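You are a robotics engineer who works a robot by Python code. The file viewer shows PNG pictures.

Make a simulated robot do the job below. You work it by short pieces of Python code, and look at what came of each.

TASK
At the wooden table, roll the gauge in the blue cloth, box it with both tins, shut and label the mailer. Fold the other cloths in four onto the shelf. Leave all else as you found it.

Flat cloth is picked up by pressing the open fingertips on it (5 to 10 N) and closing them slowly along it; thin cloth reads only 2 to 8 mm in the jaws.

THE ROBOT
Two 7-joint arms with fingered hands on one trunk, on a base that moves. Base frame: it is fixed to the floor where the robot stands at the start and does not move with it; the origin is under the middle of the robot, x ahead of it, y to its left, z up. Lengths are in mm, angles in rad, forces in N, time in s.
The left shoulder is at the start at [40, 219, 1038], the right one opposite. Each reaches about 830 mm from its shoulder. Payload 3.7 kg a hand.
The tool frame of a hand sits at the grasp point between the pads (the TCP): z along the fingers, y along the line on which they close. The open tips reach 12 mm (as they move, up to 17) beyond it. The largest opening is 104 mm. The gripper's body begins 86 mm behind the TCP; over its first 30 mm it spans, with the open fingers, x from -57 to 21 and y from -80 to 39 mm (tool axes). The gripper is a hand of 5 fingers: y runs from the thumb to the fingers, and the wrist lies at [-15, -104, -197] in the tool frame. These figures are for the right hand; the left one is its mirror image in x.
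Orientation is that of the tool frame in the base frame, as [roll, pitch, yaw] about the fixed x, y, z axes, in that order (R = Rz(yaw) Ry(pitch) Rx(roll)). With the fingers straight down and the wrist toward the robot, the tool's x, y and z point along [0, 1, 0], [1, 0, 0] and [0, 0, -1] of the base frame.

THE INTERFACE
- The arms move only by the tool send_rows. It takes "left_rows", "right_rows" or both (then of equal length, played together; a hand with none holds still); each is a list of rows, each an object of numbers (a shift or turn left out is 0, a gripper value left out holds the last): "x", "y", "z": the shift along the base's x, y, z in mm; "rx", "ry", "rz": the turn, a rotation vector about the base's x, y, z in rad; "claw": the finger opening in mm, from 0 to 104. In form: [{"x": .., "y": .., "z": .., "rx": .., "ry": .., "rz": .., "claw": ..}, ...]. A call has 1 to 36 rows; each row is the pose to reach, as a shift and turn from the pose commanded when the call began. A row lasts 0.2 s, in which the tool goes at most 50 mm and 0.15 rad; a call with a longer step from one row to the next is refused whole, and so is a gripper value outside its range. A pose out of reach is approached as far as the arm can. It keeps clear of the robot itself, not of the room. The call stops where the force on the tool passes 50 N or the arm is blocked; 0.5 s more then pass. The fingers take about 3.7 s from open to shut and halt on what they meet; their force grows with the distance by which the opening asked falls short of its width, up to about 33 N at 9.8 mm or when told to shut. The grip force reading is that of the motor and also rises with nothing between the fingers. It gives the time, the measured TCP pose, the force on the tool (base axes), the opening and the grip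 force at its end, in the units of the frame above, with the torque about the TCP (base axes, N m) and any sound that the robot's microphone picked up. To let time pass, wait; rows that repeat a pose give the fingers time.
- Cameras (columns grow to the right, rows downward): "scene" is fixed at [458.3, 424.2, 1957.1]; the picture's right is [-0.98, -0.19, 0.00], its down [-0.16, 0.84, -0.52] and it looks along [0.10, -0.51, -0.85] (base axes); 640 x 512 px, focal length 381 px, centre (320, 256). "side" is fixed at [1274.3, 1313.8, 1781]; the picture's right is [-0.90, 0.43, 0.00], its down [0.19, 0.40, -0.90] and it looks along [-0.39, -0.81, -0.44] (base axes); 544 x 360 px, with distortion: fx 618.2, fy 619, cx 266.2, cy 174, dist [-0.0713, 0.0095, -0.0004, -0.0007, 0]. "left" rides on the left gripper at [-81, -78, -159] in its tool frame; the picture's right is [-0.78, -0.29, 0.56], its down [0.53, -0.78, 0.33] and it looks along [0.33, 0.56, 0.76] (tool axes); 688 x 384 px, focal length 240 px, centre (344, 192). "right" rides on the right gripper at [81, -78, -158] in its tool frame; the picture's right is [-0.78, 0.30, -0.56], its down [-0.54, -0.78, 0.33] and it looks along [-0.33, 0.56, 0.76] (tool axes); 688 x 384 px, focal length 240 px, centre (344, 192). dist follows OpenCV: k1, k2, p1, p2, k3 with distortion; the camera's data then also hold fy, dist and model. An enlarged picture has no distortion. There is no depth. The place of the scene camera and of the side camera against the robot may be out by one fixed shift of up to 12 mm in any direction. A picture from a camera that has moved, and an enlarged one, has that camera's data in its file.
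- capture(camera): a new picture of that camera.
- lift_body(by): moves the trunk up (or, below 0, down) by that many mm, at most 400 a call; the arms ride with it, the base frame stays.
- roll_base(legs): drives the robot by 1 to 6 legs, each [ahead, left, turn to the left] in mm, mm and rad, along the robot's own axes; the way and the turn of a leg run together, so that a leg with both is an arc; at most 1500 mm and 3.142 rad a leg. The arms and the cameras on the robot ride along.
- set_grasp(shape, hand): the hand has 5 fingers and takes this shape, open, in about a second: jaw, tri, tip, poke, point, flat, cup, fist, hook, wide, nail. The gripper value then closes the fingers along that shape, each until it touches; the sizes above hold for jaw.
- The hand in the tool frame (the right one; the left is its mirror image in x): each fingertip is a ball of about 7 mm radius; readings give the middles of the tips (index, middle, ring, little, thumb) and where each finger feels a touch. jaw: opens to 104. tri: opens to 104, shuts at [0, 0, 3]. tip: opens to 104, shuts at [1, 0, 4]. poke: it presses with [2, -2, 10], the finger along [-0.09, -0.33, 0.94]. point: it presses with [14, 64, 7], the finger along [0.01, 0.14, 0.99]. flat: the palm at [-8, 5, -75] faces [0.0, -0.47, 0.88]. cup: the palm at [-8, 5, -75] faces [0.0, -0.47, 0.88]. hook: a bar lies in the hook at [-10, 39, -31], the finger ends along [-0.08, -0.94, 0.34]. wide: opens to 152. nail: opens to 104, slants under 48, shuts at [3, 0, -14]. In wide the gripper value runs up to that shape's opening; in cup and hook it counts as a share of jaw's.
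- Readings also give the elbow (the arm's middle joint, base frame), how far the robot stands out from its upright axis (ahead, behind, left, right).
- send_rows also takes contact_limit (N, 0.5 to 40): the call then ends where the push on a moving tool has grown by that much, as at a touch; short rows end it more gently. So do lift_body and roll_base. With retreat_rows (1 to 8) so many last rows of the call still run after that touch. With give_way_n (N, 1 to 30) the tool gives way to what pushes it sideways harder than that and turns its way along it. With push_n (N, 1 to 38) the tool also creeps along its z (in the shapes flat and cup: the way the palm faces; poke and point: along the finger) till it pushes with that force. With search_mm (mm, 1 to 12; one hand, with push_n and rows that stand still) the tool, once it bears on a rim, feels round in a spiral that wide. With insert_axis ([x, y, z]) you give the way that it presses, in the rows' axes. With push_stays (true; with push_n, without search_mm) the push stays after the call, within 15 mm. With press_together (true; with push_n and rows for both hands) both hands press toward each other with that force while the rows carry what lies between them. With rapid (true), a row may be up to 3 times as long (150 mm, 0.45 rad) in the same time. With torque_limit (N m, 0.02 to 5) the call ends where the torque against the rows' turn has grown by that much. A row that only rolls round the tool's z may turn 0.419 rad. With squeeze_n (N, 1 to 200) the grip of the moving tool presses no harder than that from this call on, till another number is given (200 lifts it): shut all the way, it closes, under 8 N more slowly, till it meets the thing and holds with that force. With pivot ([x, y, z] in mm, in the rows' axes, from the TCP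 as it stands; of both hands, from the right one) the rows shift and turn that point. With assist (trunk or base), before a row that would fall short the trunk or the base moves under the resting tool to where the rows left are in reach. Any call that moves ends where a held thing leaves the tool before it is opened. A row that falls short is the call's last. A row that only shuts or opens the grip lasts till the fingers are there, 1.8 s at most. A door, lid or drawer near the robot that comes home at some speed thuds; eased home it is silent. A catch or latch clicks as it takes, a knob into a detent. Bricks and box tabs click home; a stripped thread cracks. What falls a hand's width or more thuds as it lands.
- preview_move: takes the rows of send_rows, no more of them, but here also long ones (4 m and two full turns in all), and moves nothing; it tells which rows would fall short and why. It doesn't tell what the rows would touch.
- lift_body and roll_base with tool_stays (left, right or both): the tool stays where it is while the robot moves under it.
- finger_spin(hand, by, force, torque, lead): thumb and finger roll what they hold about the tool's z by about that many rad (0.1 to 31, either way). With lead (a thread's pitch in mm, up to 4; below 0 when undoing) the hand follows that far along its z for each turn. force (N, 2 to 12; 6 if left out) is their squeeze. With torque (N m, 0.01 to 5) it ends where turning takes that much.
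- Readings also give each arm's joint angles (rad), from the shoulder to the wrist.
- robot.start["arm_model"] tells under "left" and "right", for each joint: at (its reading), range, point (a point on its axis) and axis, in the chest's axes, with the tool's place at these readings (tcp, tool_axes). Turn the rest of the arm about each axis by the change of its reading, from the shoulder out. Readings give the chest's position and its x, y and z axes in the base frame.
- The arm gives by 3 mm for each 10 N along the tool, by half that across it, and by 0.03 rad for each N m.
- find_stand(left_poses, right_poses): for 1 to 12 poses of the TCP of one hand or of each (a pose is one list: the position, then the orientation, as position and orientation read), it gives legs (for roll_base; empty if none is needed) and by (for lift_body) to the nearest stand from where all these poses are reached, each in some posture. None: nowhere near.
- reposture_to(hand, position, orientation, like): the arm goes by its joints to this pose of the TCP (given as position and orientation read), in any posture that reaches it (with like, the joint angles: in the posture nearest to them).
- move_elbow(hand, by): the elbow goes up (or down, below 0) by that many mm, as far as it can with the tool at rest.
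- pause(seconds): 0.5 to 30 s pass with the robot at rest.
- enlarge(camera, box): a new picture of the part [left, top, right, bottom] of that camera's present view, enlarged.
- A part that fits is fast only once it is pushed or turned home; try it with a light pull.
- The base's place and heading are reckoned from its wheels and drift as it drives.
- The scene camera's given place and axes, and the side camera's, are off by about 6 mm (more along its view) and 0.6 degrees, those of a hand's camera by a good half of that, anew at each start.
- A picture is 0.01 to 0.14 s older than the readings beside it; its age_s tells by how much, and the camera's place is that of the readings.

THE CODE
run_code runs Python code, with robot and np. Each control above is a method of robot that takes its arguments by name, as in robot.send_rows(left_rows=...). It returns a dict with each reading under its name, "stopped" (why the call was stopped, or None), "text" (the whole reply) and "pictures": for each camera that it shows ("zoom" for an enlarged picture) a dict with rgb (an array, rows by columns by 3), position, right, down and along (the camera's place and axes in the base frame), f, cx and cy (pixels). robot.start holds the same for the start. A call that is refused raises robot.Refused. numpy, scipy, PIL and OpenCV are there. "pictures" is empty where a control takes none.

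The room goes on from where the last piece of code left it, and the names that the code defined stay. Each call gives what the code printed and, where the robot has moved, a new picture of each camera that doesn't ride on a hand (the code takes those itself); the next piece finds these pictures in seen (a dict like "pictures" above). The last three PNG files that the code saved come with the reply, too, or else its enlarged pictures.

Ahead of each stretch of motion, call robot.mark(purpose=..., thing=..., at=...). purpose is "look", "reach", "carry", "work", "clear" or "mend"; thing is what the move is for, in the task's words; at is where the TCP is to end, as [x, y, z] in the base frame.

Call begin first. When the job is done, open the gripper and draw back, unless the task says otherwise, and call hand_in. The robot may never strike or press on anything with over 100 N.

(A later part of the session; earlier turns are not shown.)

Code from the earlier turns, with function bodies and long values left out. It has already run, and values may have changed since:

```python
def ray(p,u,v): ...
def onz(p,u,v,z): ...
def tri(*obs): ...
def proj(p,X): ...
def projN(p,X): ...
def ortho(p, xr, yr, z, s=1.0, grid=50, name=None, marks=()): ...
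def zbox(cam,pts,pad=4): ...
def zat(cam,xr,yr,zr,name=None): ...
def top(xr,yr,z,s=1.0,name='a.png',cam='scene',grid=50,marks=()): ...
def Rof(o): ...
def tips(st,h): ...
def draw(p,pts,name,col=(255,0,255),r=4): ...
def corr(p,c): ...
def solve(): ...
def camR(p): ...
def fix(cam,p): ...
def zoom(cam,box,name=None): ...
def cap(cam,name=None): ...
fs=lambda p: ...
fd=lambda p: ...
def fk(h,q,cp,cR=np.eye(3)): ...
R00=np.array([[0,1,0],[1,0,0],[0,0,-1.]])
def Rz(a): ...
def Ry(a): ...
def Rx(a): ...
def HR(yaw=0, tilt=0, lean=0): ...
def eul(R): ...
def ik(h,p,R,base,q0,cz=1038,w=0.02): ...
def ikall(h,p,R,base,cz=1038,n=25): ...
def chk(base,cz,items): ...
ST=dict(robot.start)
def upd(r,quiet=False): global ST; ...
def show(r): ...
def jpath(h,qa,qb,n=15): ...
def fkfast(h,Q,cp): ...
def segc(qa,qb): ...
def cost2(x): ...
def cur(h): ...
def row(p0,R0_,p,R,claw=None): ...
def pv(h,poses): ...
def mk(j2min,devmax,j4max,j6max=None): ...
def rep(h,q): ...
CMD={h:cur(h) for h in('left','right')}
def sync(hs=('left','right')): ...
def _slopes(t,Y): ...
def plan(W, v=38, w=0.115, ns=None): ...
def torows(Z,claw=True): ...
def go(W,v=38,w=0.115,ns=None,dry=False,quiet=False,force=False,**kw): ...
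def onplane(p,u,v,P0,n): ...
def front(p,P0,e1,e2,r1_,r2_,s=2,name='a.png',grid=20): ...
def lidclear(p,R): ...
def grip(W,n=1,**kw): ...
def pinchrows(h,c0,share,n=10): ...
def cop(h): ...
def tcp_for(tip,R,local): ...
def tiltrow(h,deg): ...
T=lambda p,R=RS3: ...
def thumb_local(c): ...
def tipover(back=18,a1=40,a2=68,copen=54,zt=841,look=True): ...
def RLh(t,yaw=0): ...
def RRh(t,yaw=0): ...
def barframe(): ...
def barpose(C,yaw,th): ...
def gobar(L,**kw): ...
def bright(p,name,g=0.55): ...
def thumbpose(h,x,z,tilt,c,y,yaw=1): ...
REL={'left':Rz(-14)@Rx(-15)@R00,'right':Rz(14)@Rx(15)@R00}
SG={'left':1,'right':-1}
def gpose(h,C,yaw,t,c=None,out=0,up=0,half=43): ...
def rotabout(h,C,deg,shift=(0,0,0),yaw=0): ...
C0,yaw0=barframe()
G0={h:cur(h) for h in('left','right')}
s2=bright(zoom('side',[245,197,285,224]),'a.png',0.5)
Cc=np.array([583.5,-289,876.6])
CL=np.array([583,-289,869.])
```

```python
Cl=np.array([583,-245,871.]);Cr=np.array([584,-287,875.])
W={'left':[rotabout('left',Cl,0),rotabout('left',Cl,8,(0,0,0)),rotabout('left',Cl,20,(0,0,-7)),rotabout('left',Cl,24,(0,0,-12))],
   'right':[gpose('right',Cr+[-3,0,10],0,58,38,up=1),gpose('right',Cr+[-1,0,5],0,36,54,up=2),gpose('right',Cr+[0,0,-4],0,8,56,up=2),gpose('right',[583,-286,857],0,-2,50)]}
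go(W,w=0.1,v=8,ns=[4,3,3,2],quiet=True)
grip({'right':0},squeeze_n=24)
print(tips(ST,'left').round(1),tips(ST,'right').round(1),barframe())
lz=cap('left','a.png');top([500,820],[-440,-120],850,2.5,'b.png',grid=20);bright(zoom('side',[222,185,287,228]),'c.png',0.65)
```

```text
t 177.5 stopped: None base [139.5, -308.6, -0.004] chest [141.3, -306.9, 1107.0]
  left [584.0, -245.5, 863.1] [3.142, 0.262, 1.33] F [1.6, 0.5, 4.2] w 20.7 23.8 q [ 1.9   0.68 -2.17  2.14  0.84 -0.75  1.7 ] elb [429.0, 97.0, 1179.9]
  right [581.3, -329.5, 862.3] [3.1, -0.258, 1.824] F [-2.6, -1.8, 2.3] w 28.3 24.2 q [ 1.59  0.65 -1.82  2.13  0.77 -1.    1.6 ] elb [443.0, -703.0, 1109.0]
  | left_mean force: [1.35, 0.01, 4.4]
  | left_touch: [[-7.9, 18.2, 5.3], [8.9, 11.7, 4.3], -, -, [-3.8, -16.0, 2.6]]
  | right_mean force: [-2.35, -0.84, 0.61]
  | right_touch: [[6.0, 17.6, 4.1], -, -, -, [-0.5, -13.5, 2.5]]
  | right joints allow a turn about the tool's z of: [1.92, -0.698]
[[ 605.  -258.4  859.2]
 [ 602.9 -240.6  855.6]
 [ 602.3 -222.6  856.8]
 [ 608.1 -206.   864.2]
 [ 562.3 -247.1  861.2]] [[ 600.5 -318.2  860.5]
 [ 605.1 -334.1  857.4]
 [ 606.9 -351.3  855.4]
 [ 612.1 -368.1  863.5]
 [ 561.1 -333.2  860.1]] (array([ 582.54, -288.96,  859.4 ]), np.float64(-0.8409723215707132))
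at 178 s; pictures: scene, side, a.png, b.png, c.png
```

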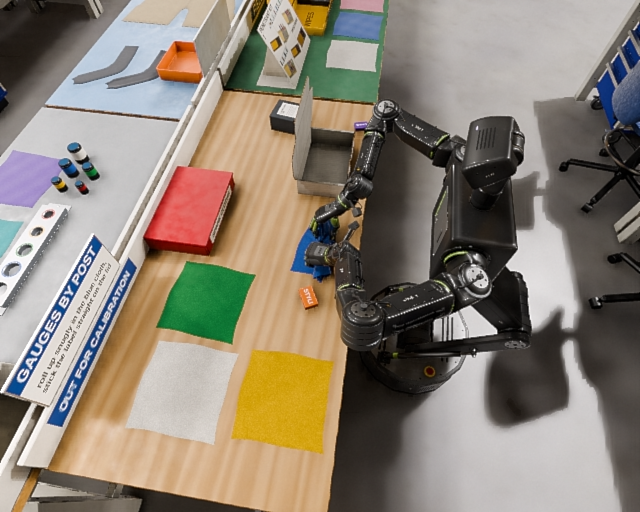

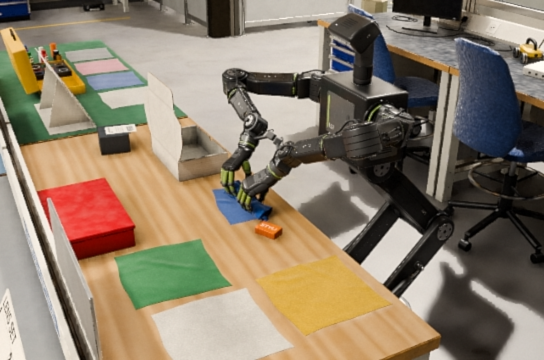

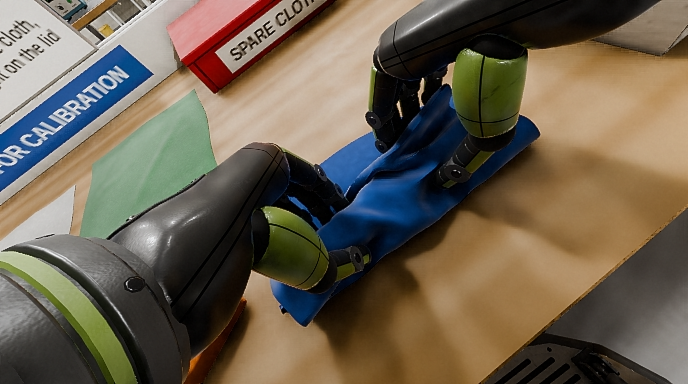

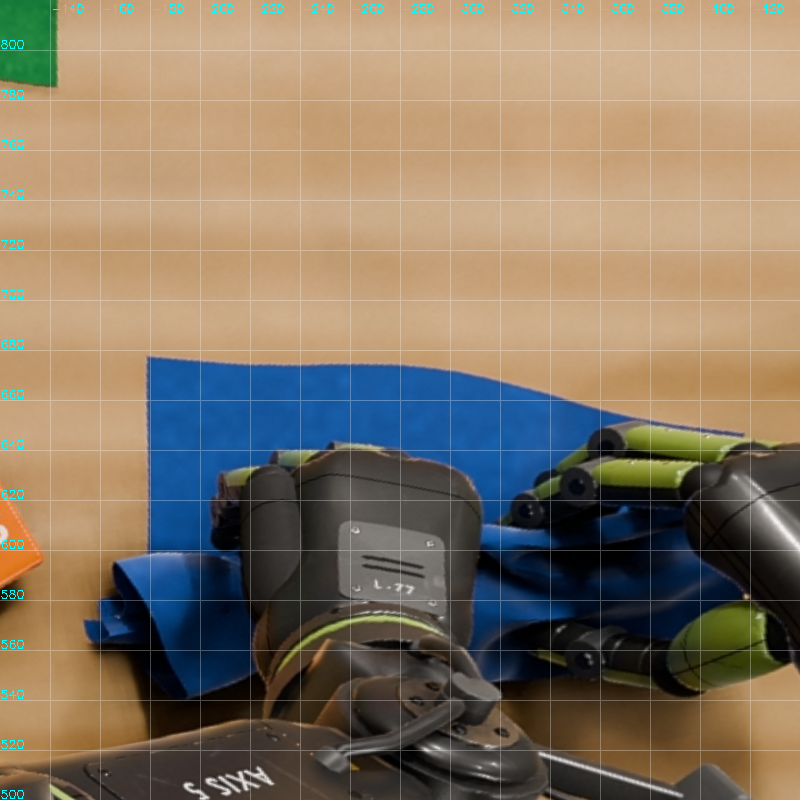

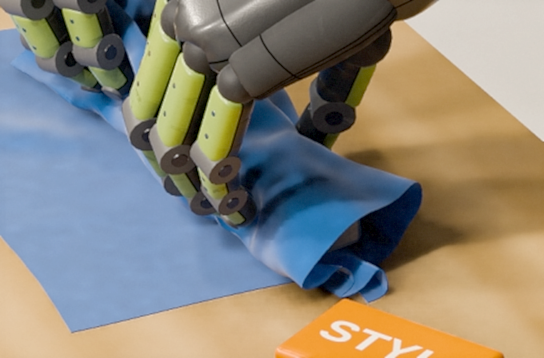

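```python
def wind(th=64,zc=879,back=6):
    global C0,yaw0,G0
    C0,yaw0=barframe();C0[2]=859;G0={h:cur(h) for h in('left','right')}
    gobar([((C0[0]-1,-289,869),yaw0,8),((C0[0]-back*0.7,-289,zc-2),yaw0/2,36),((C0[0]-back,-289,zc),0,th)],v=7,w=0.1,quiet=True)
    Cc,_=barframe();print('held',Cc,ST['left_contact_force'],ST['right_contact_force'])
    Cc[1]=-289;CL=Cc+[-0.5,0,-5]
    go({'left':[gpose('left',Cc+[-3,0,9],0,56,38,up=1),gpose('left',Cc+[-1,0,4],0,36,54,up=2),gpose('left',CL+[0,0,3],0,2,56,up=1),gpose('left',CL+[0,0,1],0,th-86,52),gpose('left',CL,0,th-90,42)]},w=0.11,v=8,ns=[4,3,4,3,2],quiet=True)
    grip({'left':0},squeeze_n=24)
    print(tips(ST,'left').round(1),tips(ST,'right').round(1))
    return Cc
robot.mark(purpose='work',thing='gauge in the blue cloth',at=[578,-246,876])
Cc=wind()
lz=cap('left','a.png');cap('right','b.png');bright(zoom('side',[222,185,287,228]),'c.png',0.65)
```

```text
held [ 576.56 -286.63  880.08] [-0.5, 2.2, 3.3] [0.0, -2.4, -3.2]
t 187.8 stopped: None base [139.5, -308.6, -0.004] chest [143.2, -306.3, 1107.3]
  left [573.9, -245.0, 877.1] [2.703, 0.134, 1.239] F [-0.4, 1.1, -0.2] w 10.4 19.6 q [ 1.68  0.74 -2.13  2.39  0.07 -1.16  1.96] elb [426.1, 113.1, 1124.1]
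  right [578.9, -330.1, 880.9] [-2.014, -0.346, 1.442] F [-0.1, -1.1, -3.9] w 19.3 23.8 q [ 1.51  0.35 -1.68  1.15  2.15 -1.49  0.78] elb [483.1, -617.2, 1086.9]
  | left_mean force: [-0.6, -0.04, -0.38]
  | left_touch: [[-6.4, 7.6, 6.1], [8.7, 2.8, 6.6], -, -, [-0.2, -21.9, 4.1]]
  | right_mean force: [0.15, -0.06, -3.77]
  | right_touch: [[7.6, 17.6, 4.9], [-9.0, 11.6, 5.1], -, -, [6.8, -14.0, 2.3]]
  | left joints allow a turn about the tool's z of: [5.934, -1.396]
[[ 586.5 -254.7  879.4]
 [ 588.  -238.4  873.7]
 [ 585.7 -219.6  872.9]
 [ 585.3 -204.   883.3]
 [ 549.9 -242.   862.2]] [[ 585.3 -318.6  862. ]
 [ 582.1 -334.6  860.9]
 [ 580.8 -353.   860.9]
 [ 590.7 -369.5  860.5]
 [ 568.3 -326.9  898.5]]
at 188 s; pictures: scene, side, a.png, b.png, c.png
```

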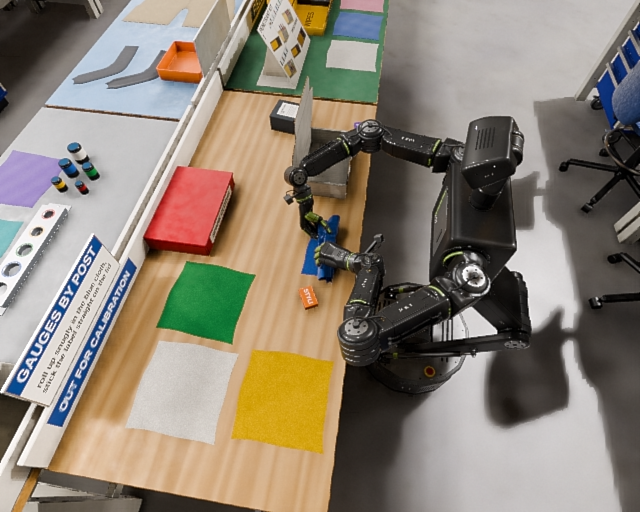

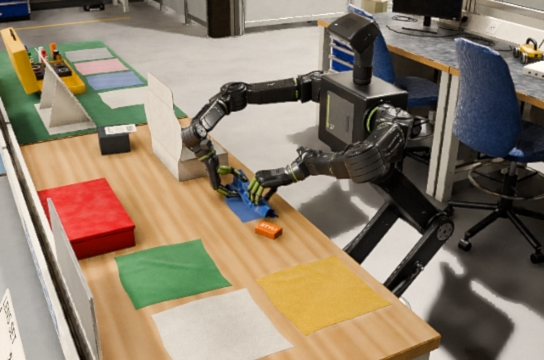

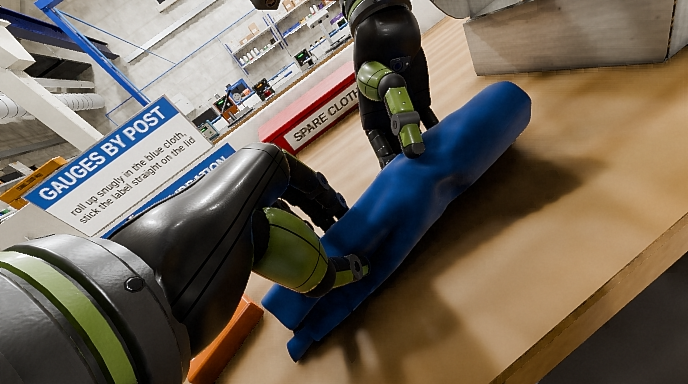

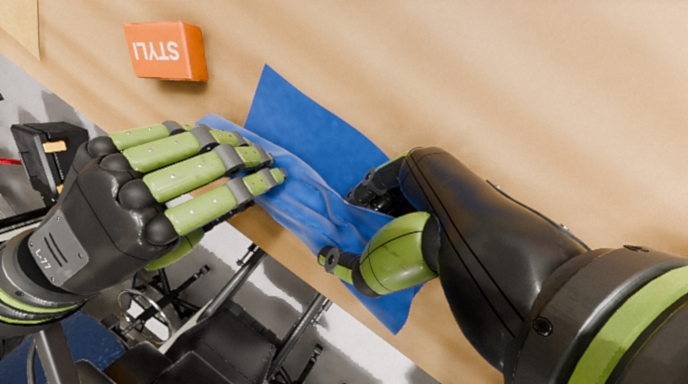

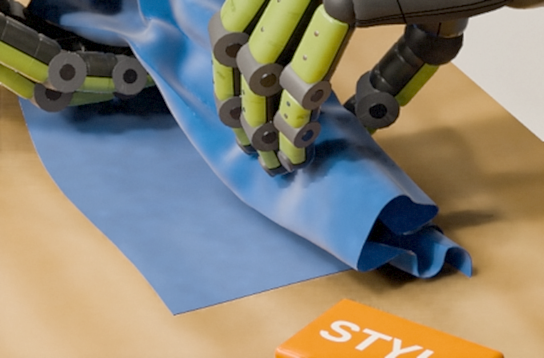

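```python
def lay(Cl,Cr,drop,th=26,xr=None):
    Cl=np.array(Cl,float);Cr=np.array(Cr,float);xr=Cr[0] if xr is None else xr
    W={'left':[rotabout('left',Cl,0),rotabout('left',Cl,th/3,(0,0,0)),rotabout('left',Cl,th*0.83,(0,0,-drop*0.6)),rotabout('left',Cl,th,(0,0,-drop))],
       'right':[gpose('right',Cr+[-3,0,9],0,56,38,up=1),gpose('right',Cr+[-1,0,4],0,36,54,up=2),gpose('right',Cr+[0,0,-6],0,8,58,up=2),gpose('right',[xr,-286,859],0,-2,52)]}
    go(W,w=0.1,v=8,ns=[4,3,3,2],quiet=True)
lay((568.5,-243,871),(575.5,-287,879.5),11,26,574)
grip({'right':0},squeeze_n=24)
print(tips(ST,'left').round(1),tips(ST,'right').round(1),barframe())
lz=cap('left','a.png');top([480,760],[-440,-120],850,2.5,'b.png',grid=20);bright(zoom('side',[222,185,287,228]),'c.png',0.65)
```

```text
t 194.6 stopped: None base [139.5, -308.6, -0.004] chest [141.4, -306.7, 1108.4]
  left [578.5, -245.4, 864.6] [-3.136, 0.26, 1.335] F [1.5, -0.1, 2.6] w 0.0 23.9 q [ 1.89  0.69 -2.15  2.16  0.84 -0.77  1.7 ] elb [428.0, 99.8, 1179.0]
  right [572.3, -329.3, 864.7] [3.1, -0.255, 1.824] F [-1.5, -1.2, 1.2] w 26.6 23.9 q [ 1.64  0.64 -1.87  2.16  0.76 -1.    1.66] elb [444.0, -701.0, 1119.8]
  | left_mean force: [1.49, 0.17, 2.68]
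  | left_touch: [[-8.8, 7.3, 6.6], [10.5, -1.5, 4.6], -, -, [-8.6, -21.9, 5.3]]
  | right_mean force: [-2.29, -1.1, 0.59]
  | right_touch: [-, -, -, -, [0.2, -12.8, 3.0]]
  | right joints allow a turn about the tool's z of: [1.92, -0.873]
[[ 587.  -255.9  860.4]
 [ 583.8 -236.7  856. ]
 [ 582.2 -219.5  858.8]
 [ 589.8 -203.1  865.4]
 [ 549.5 -250.9  863.4]] [[ 592.4 -316.9  863.4]
 [ 594.7 -333.8  859.6]
 [ 596.7 -350.9  857.3]
 [ 603.5 -367.7  866.1]
 [ 553.5 -333.1  861.9]] (array([ 570.47, -288.91,  861.25]), np.float64(4.287191418895464))
at 195 s; pictures: scene, side, a.png, b.png, c.png
```

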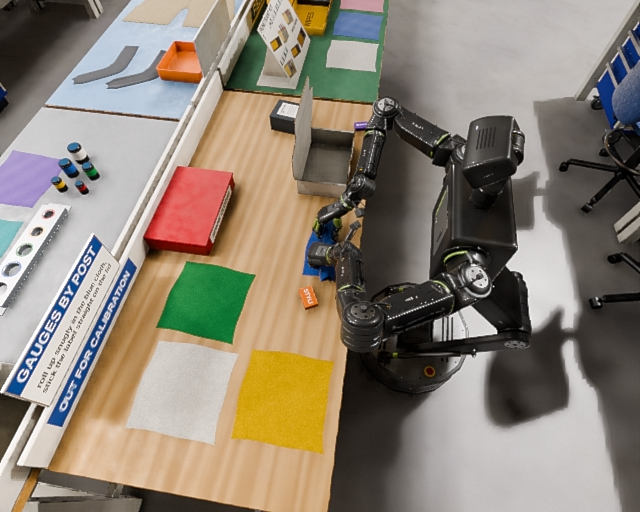

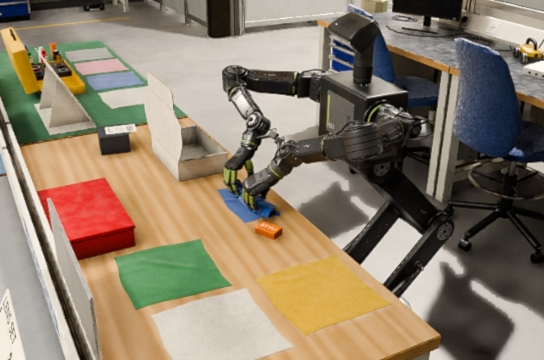

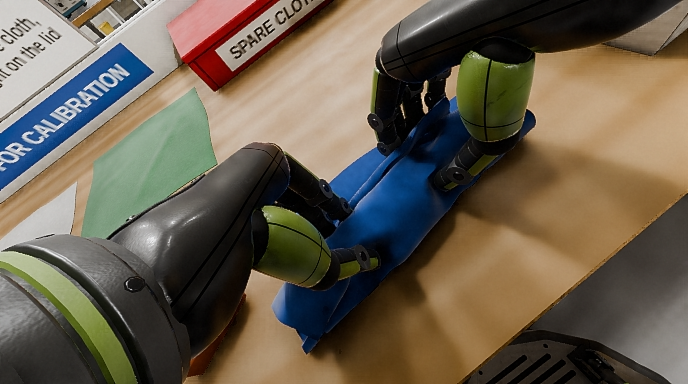

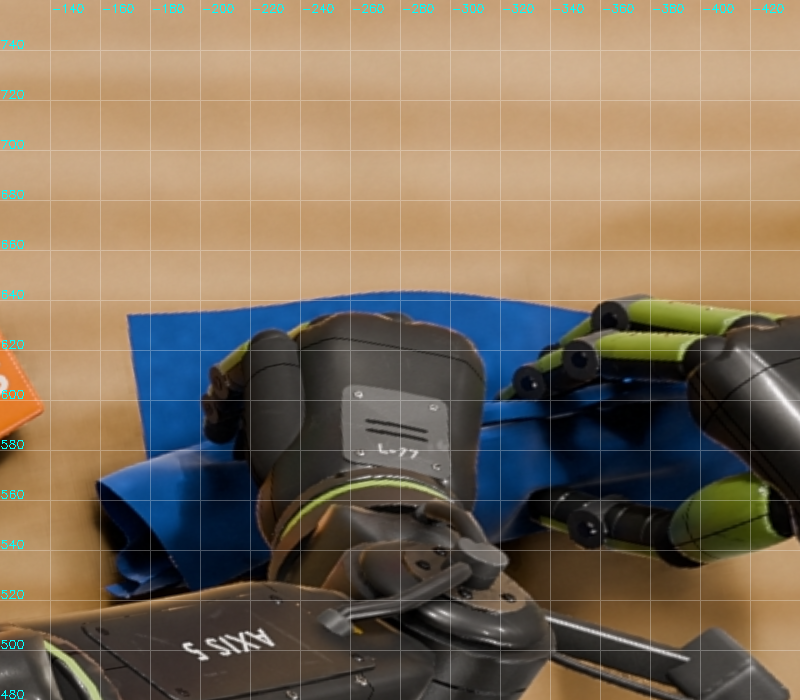

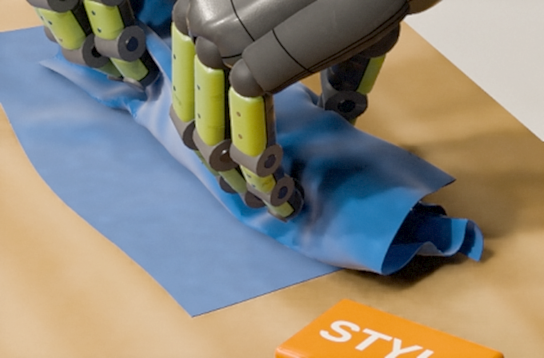

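```python
bright(zoom('side',[212,180,257,210]),'a.png',0.7);bright(zoom('left',[320,60,560,250]),'b.png',0.65);bright(zoom('right',[150,60,470,360]),'c.png',0.65)
```

```text
at 197 s; pictures: a.png, b.png, c.png
```

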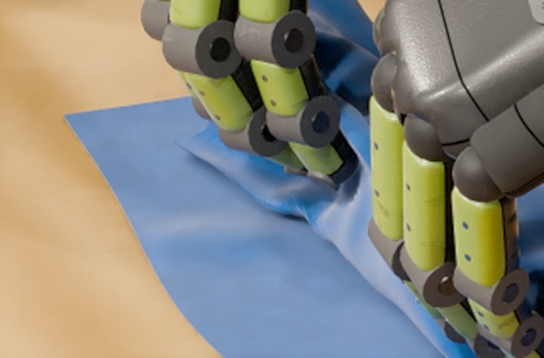

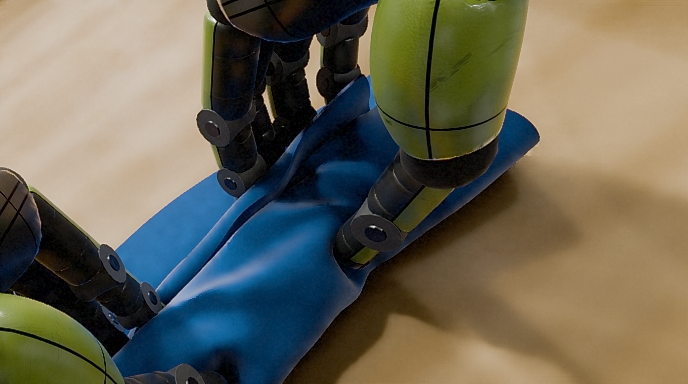

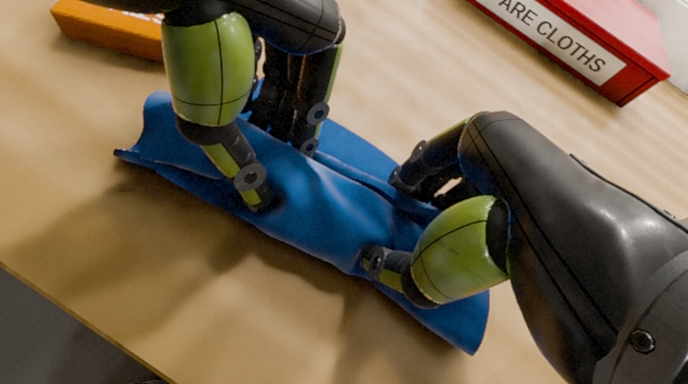

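```python
robot.mark(purpose='work',thing='gauge in the blue cloth',at=[575,-246,876])
Cc=wind(th=63,zc=879,back=-2)
tL=tips(ST,'left');tR=tips(ST,'right');cl=(tL[4]+(tL[0]+tL[1])/2)/2;cr=(tR[4]+(tR[0]+tR[1])/2)/2;print(cl,cr)
lz=cap('left','a.png');cap('right','b.png');bright(zoom('side',[222,185,287,228]),'c.png',0.65)
```

```text
held [ 573.25 -288.04  879.33] [-2.4, 0.0, 2.9] [1.7, -0.7, -5.2]
t 206.8 stopped: None base [139.5, -308.6, -0.004] chest [142.3, -306.2, 1105.6]
  left [570.9, -245.4, 877.7] [2.687, 0.129, 1.237] F [0.1, -0.5, 2.4] w 0.0 10.2 q [ 1.69  0.73 -2.14  2.41  0.04 -1.18  1.97] elb [428.0, 111.0, 1124.9]
  right [575.6, -328.9, 883.6] [-2.047, -0.275, 1.411] F [-1.2, 0.3, -0.7] w 8.4 11.0 q [ 1.57  0.35 -1.75  1.21  2.16 -1.45  0.87] elb [484.1, -617.0, 1103.8]
  | left_mean force: [-0.14, -0.12, 0.51]
  | left_touch: [-, [16.3, 1.9, 12.5], -, -, -]
  | right_mean force: [-1.22, 0.32, -0.82]
  | left joints allow a turn about the tool's z of: [5.934, -1.396]
[[ 572.9 -252.5  875.5]
 [ 580.4 -236.   872.7]
 [ 579.6 -220.2  874. ]
 [ 581.2 -203.5  884.1]
 [ 565.4 -243.1  870.1]] [[ 578.  -320.6  873.6]
 [ 576.3 -337.1  870.7]
 [ 574.4 -354.1  872.3]
 [ 587.  -371.2  866. ]
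 [ 571.8 -327.4  888.2]]
[ 571.04 -243.68  872.11] [ 574.51 -328.11  880.18]
at 207 s; pictures: scene, side, a.png, b.png, c.png
```

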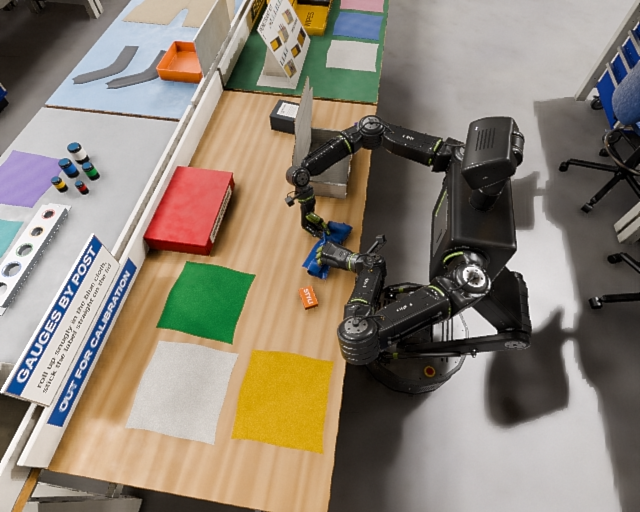

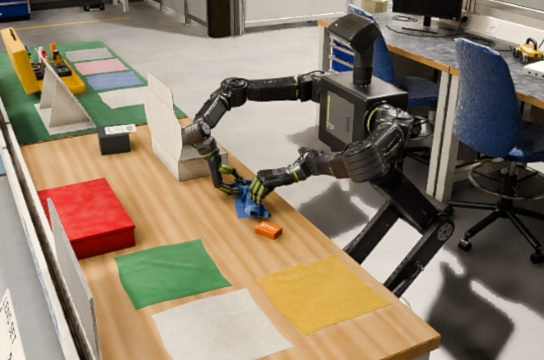

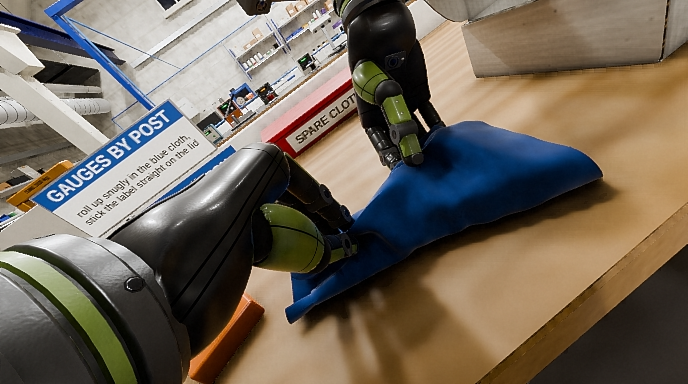

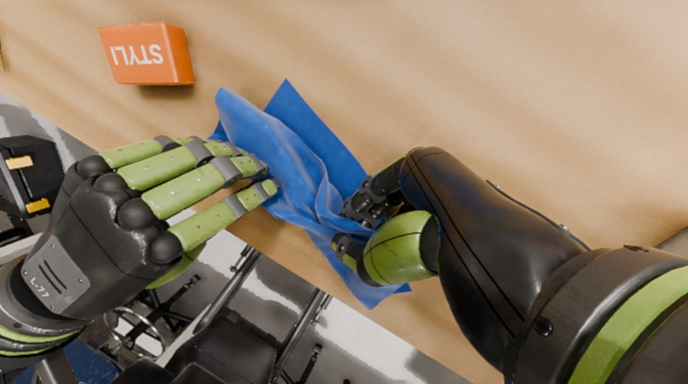

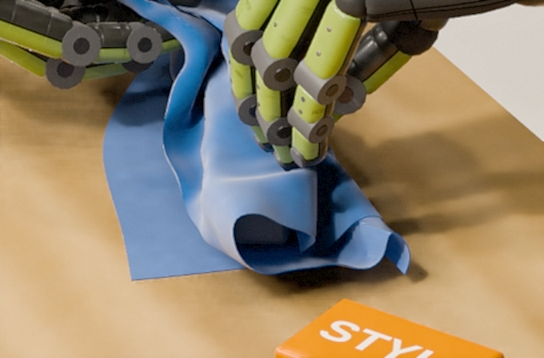

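```python
top([460,720],[-440,-140],855,3,'a.png',grid=20);s2=bright(zoom('side',[232,197,277,227]),'b.png',0.45);bright(zoom('right',[150,50,470,360]),'c.png',0.7)
```

```text
at 211 s; pictures: a.png, b.png, c.png
```

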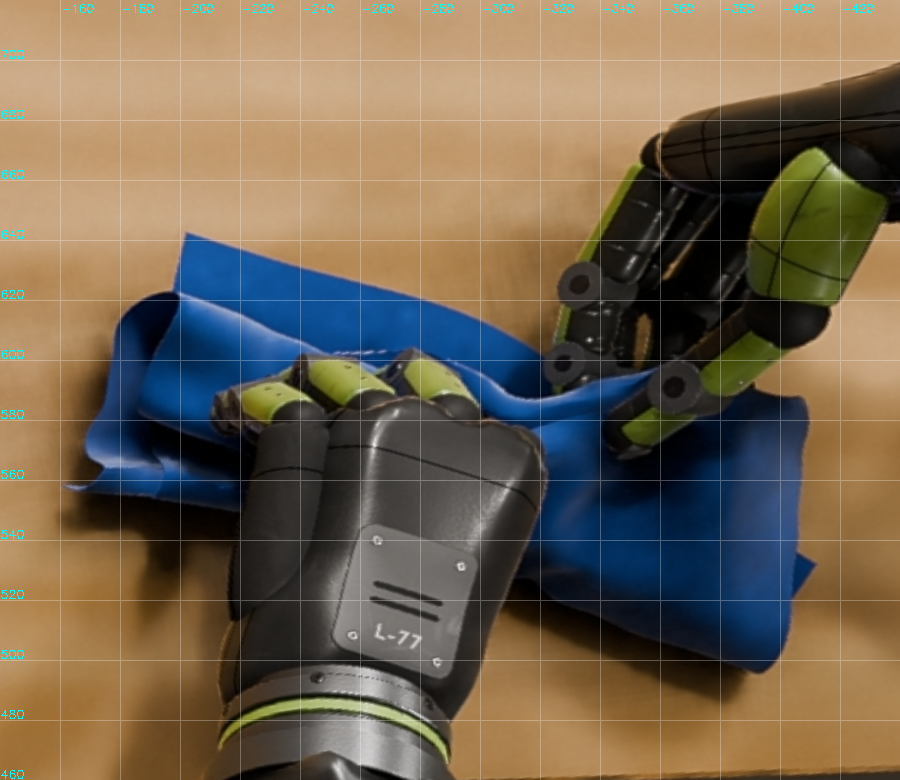

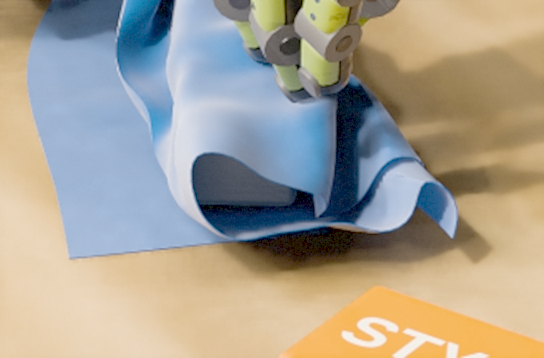

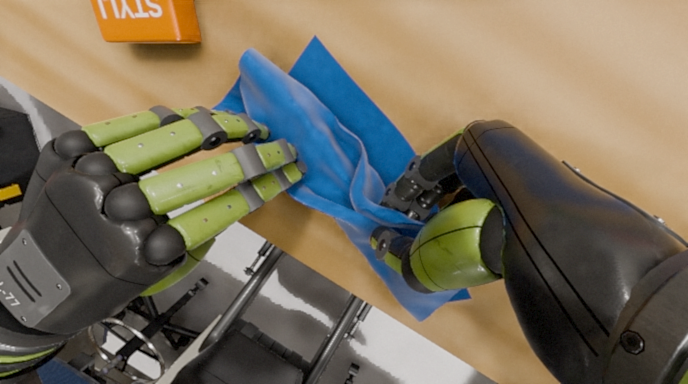

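```python
robot.mark(purpose='mend',thing='blue cloth',at=[615,-252,890])
pl,Rl=CMD['left'];pr,Rr=CMD['right']
go({'left':[(pl+[6,-1,12],Rl,0),(pl+[44,-8,14],Ry(14)@Rl,0)],'right':[(pr+[10,0,2],Ry(-12)@Rr,0),(pr+[42,-6,0],Ry(-36)@Rr,0)]},v=7,w=0.08,squeeze_n=200)
top([460,720],[-440,-140],855,3,'a.png',grid=20);bright(zoom('side',[215,180,285,226]),'b.png',0.65);bright(cap('left'),'c.png',0.8)
```

```text
t 213.6 stopped: None base [139.5, -308.6, -0.004] chest [142.4, -306.5, 1107.3]
  left [614.7, -253.4, 890.7] [2.923, 0.201, 1.277] F [-0.3, -0.3, -0.5] w 0.0 33.0 q [ 1.89  0.67 -2.13  2.17  0.56 -0.84  1.83] elb [431.1, 95.1, 1179.0]
  right [617.3, -335.3, 883.1] [-2.703, -0.315, 1.613] F [-0.9, 0.1, -0.5] w 0.6 33.2 q [ 1.72  0.52 -1.83  1.66  1.65 -1.    1.11] elb [461.1, -667.9, 1146.1]
  | left joints allow a turn about the tool's z of: [6.283, -1.92]
  | right joints allow a turn about the tool's z of: [1.92, -2.094]
at 214 s; pictures: scene, side, a.png, b.png, c.png
```

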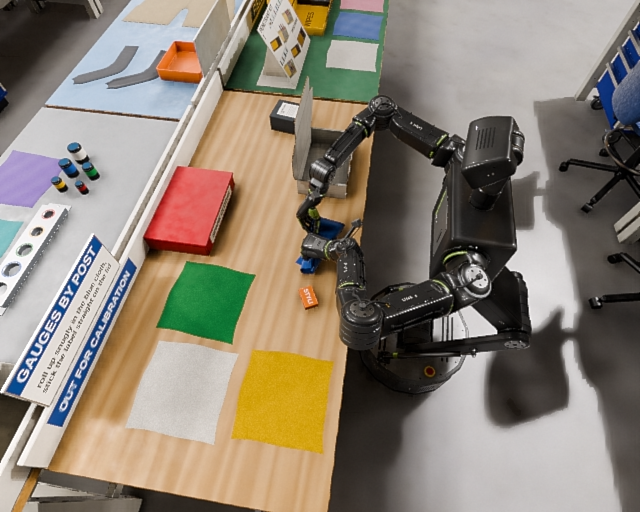

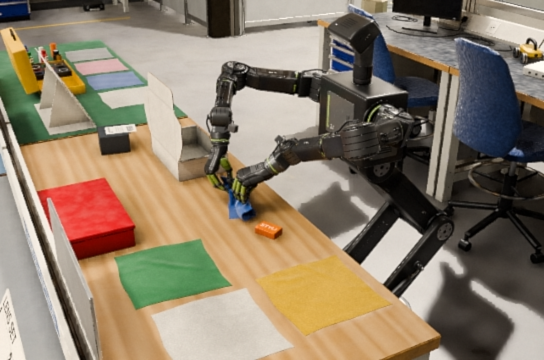

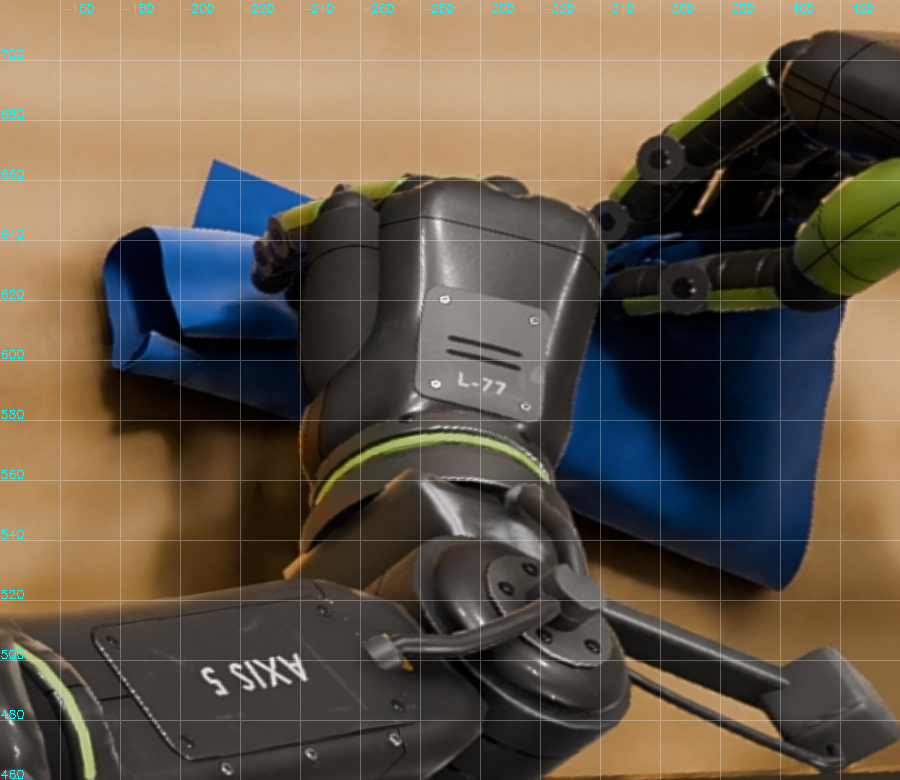

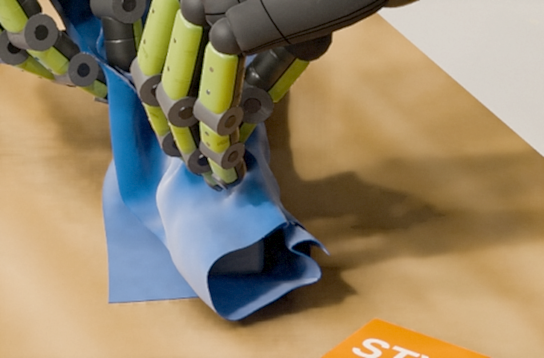

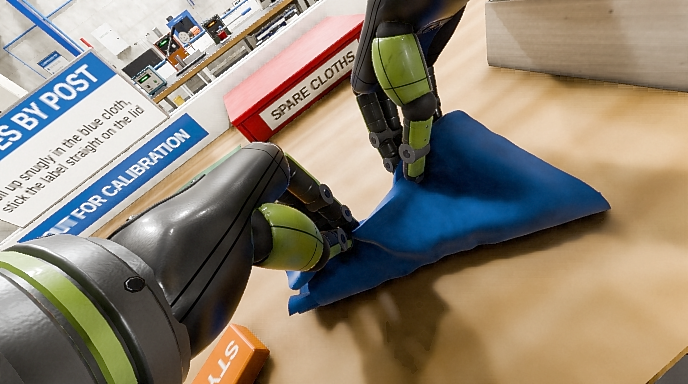

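```python
import time
p=cap('scene','a.png')
p=cap('left','b.png')
p=cap('right','c.png')
```

```text
at 214 s; pictures: a.png, b.png, c.png
```

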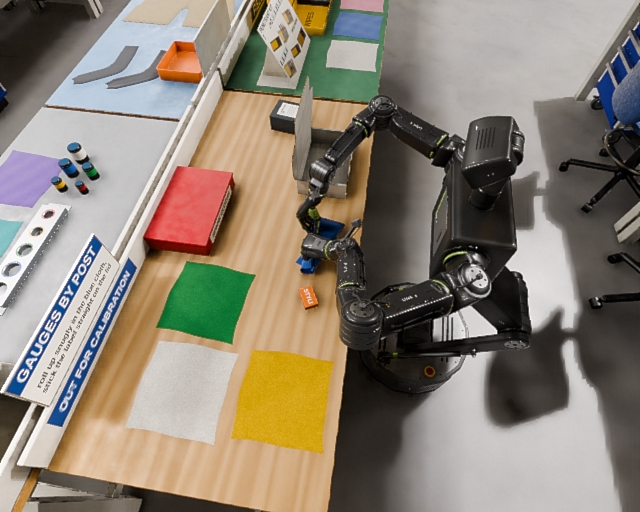

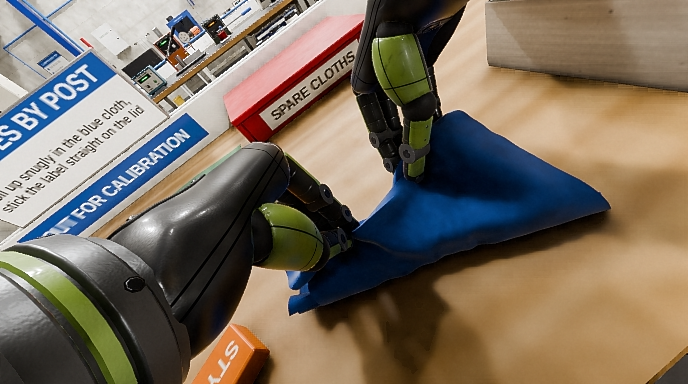

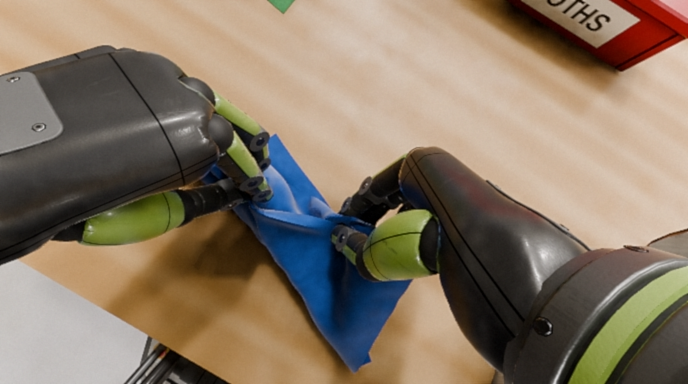

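```python
print(REL, SG, R00)
p=zoom('left',[260,90,630,330]);bright(p,'a.png',0.6)
p=zoom('right',[190,110,450,380]);bright(p,'b.png',0.6)
p=cap('side','c.png')
```

```text
{'left': array([[ 0.23,  0.97, -0.06],
       [ 0.94, -0.24, -0.25],
       [-0.26,  0.  , -0.97]]), 'right': array([[-0.23,  0.97, -0.06],
       [ 0.94,  0.24,  0.25],
       [ 0.26,  0.  , -0.97]])} {'left': 1, 'right': -1} [[ 0.  1.  0.]
 [ 1.  0.  0.]
 [ 0.  0. -1.]]
at 214 s; pictures: a.png, b.png, c.png
```

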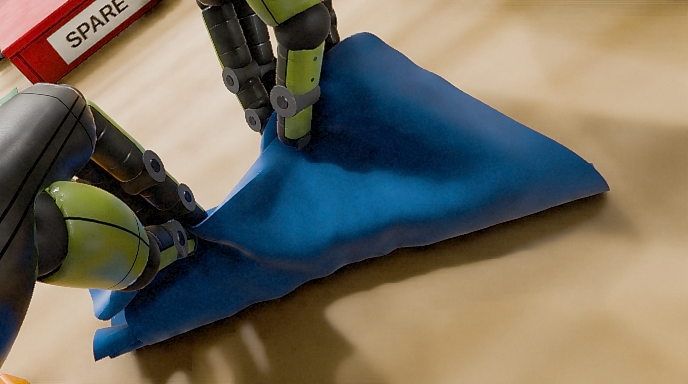

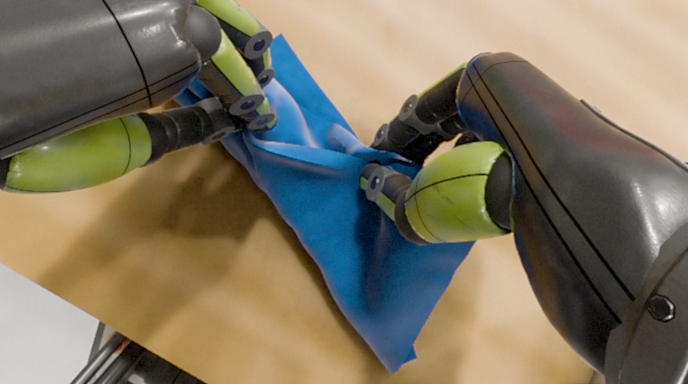

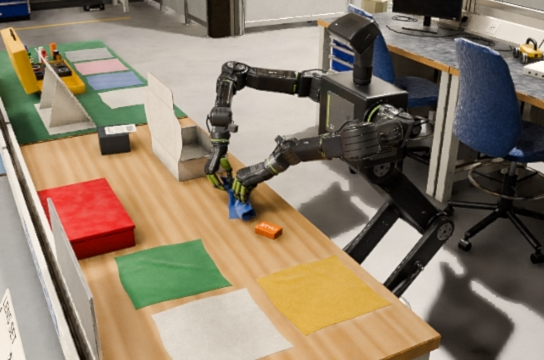

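```python
p=zat('side',[520,690],[-430,-160],[840,900]);bright(p,'a.png',0.5)
p=zat('scene',[520,690],[-300,-160],[840,900]);bright(p,'b.png',0.5)
p=zoom('left',[275,230,415,325]);bright(p,'c.png',0.45)
```

```text
at 214 s; pictures: a.png, b.png, c.png
```

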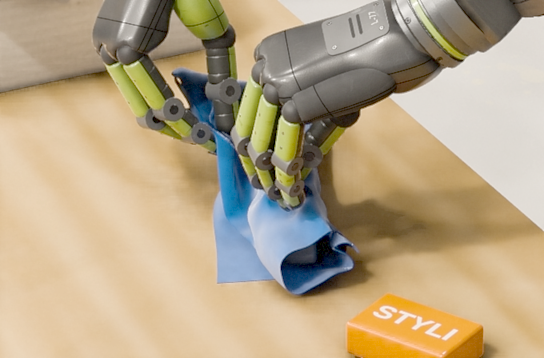

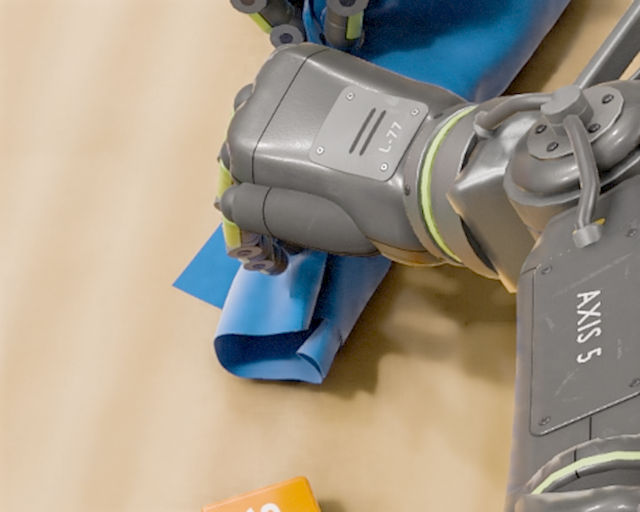

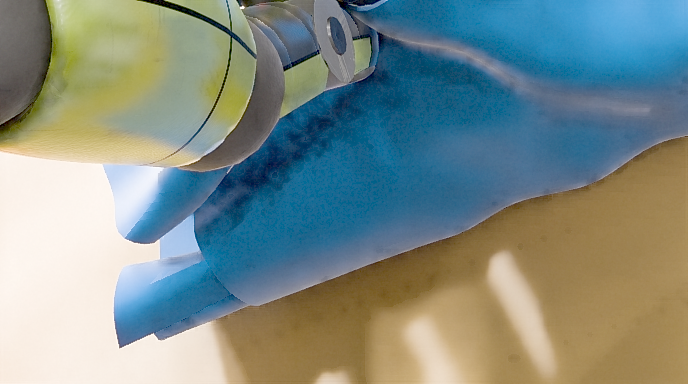

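```python
sync(['left','right'])
nn=np.array([0.92,-0.39,0]);aa=np.array([0.39,0.92,0]);ez=np.array([0,0,1.])
pL,RL=CMD['left'];pR,RR=CMD['right']
def PL(s,z): return pL+nn*(s-8)+ez*(z-46)
def PR(s,z): return pR+nn*(s-44)+ez*(z-39)
robot.mark(purpose='mend',thing='blue cloth',at=[float(v) for v in PL(12,86)])
RR2=Rz(-8)@Ry(10)@RR
r=go({'left':[(PL(-3,56),RL,None),(PL(0,77),RL,None),(PL(12,86),RL,None)],
      'right':[(PR(15,80),RR2,None),(PR(8,106),RR2,None),(PR(18,115),RR2,None)]},v=[14,8,6])
p=zat('side',[520,690],[-430,-160],[840,960]);bright(p,'a.png',0.5)
p=cap('left');bright(p,'b.png',0.6)
p=cap('right');bright(p,'c.png',0.6)
```

```text
t 216.4 stopped: None base [139.5, -308.6, -0.004] chest [142.6, -306.5, 1107.3]
  left [619.1, -254.9, 930.5] [2.921, 0.203, 1.276] F [0.0, -0.3, -0.8] w 0.0 32.4 q [ 2.01  0.67 -2.12  2.17  0.72 -0.82  1.77] elb [421.1, 94.9, 1208.0]
  right [594.1, -325.5, 959.1] [-2.52, -0.314, 1.416] F [-0.2, 0.6, -1.4] w 0.3 33.1 q [ 1.84  0.5  -1.76  1.63  1.88 -1.2   1.24] elb [456.1, -662.9, 1180.8]
  | left joints allow a turn about the tool's z of: [0.873, -1.92]
  | right joints allow a turn about the tool's z of: [1.571, -2.443]
at 217 s; pictures: scene, side, a.png, b.png, c.png
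```

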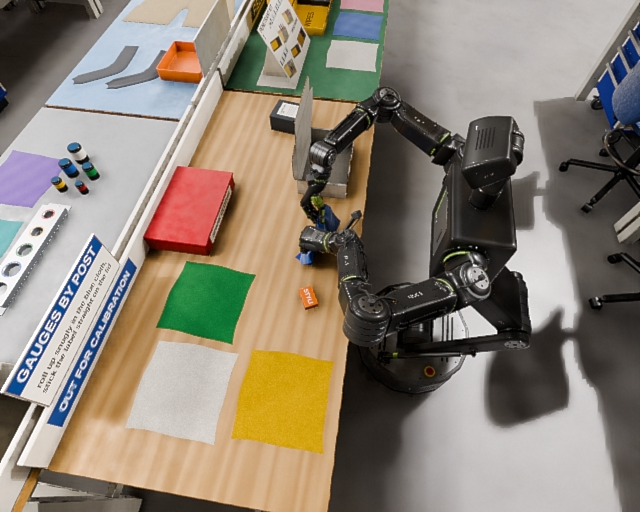

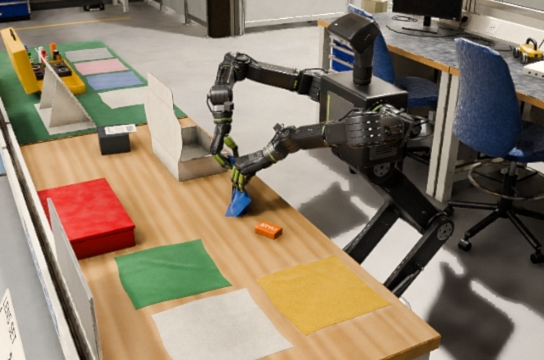

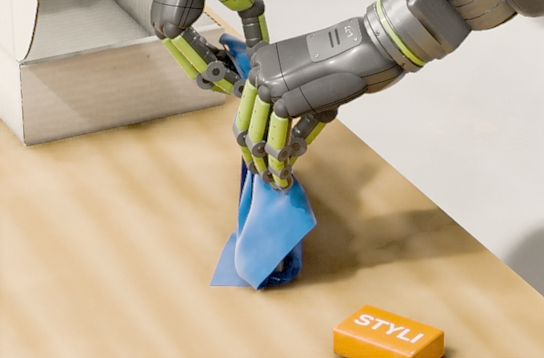

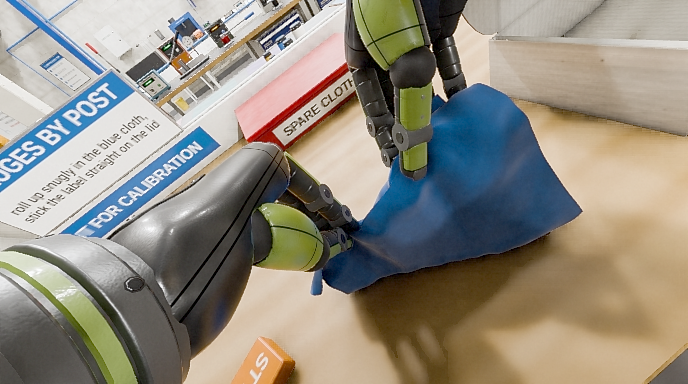

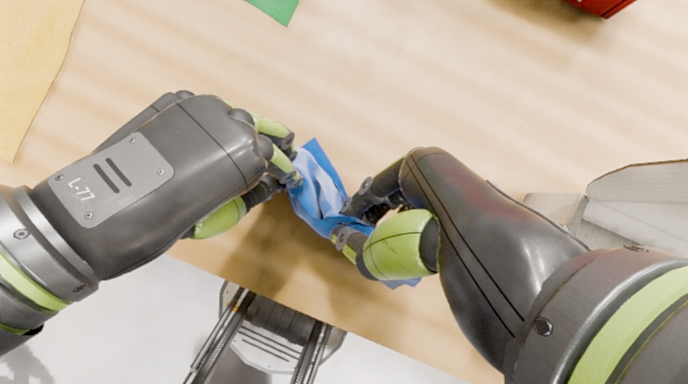

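```python
p=zat('side',[580,680],[-230,-170],[840,920]);bright(p,'a.png',0.4)
ps=p
p=zat('scene',[520,690],[-420,-160],[840,930]);bright(p,'b.png',0.5)
p=zoom('left',[290,70,600,310]);bright(p,'c.png',0.45)
pl=p
```

```text
at 217 s; pictures: a.png, b.png, c.png
```

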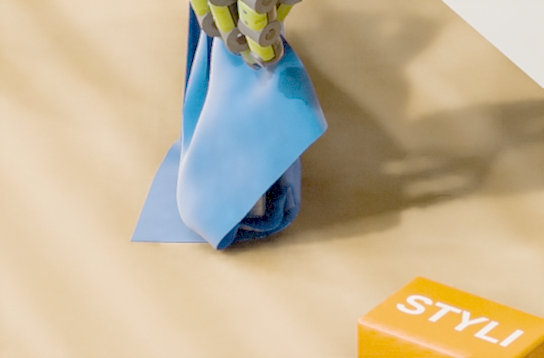

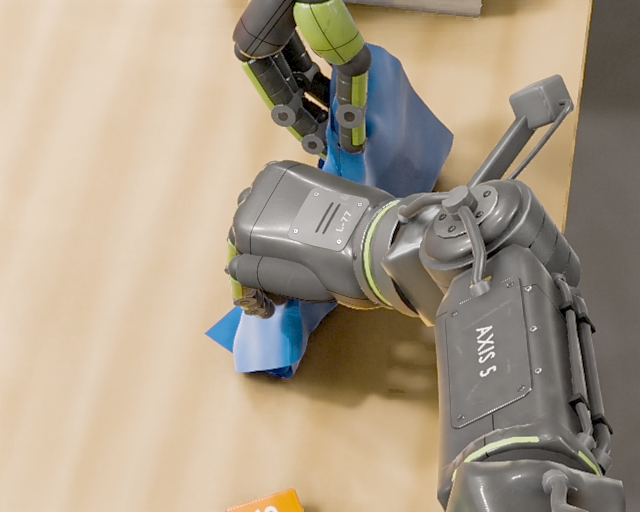

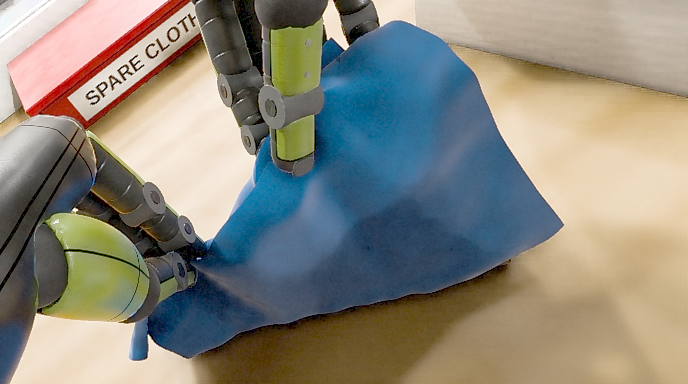

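```python
robot.mark(purpose='mend',thing='blue cloth',at=[float(v) for v in PL(18,110)])
r=go({'left':[(PL(18,110),RL,None)],'right':[(PR(24,137),RR2,None)]},v=6)
p=zat('side',[560,700],[-230,-170],[840,960]);bright(p,'a.png',0.4)
p=zat('scene',[520,690],[-420,-160],[840,930]);bright(p,'b.png',0.5)
p=zoom('left',[270,70,600,330]);bright(p,'c.png',0.45)
```

```text
t 218.7 stopped: None base [139.5, -308.6, -0.004] chest [142.4, -306.6, 1107.3]
  left [623.9, -257.4, 953.9] [2.921, 0.203, 1.276] F [0.1, -0.4, -0.9] w 0.0 32.7 q [ 2.07  0.66 -2.11  2.15  0.82 -0.8   1.71] elb [414.8, 94.1, 1223.1]
  right [599.9, -327.8, 981.7] [-2.521, -0.313, 1.415] F [-0.2, 0.3, -1.3] w 0.3 32.6 q [ 1.87  0.5  -1.73  1.59  1.91 -1.25  1.21] elb [455.0, -660.9, 1189.1]
  | left joints allow a turn about the tool's z of: [0.698, -2.618]
  | right joints allow a turn about the tool's z of: [1.571, -2.269]
at 219 s; pictures: scene, side, a.png, b.png, c.png
```

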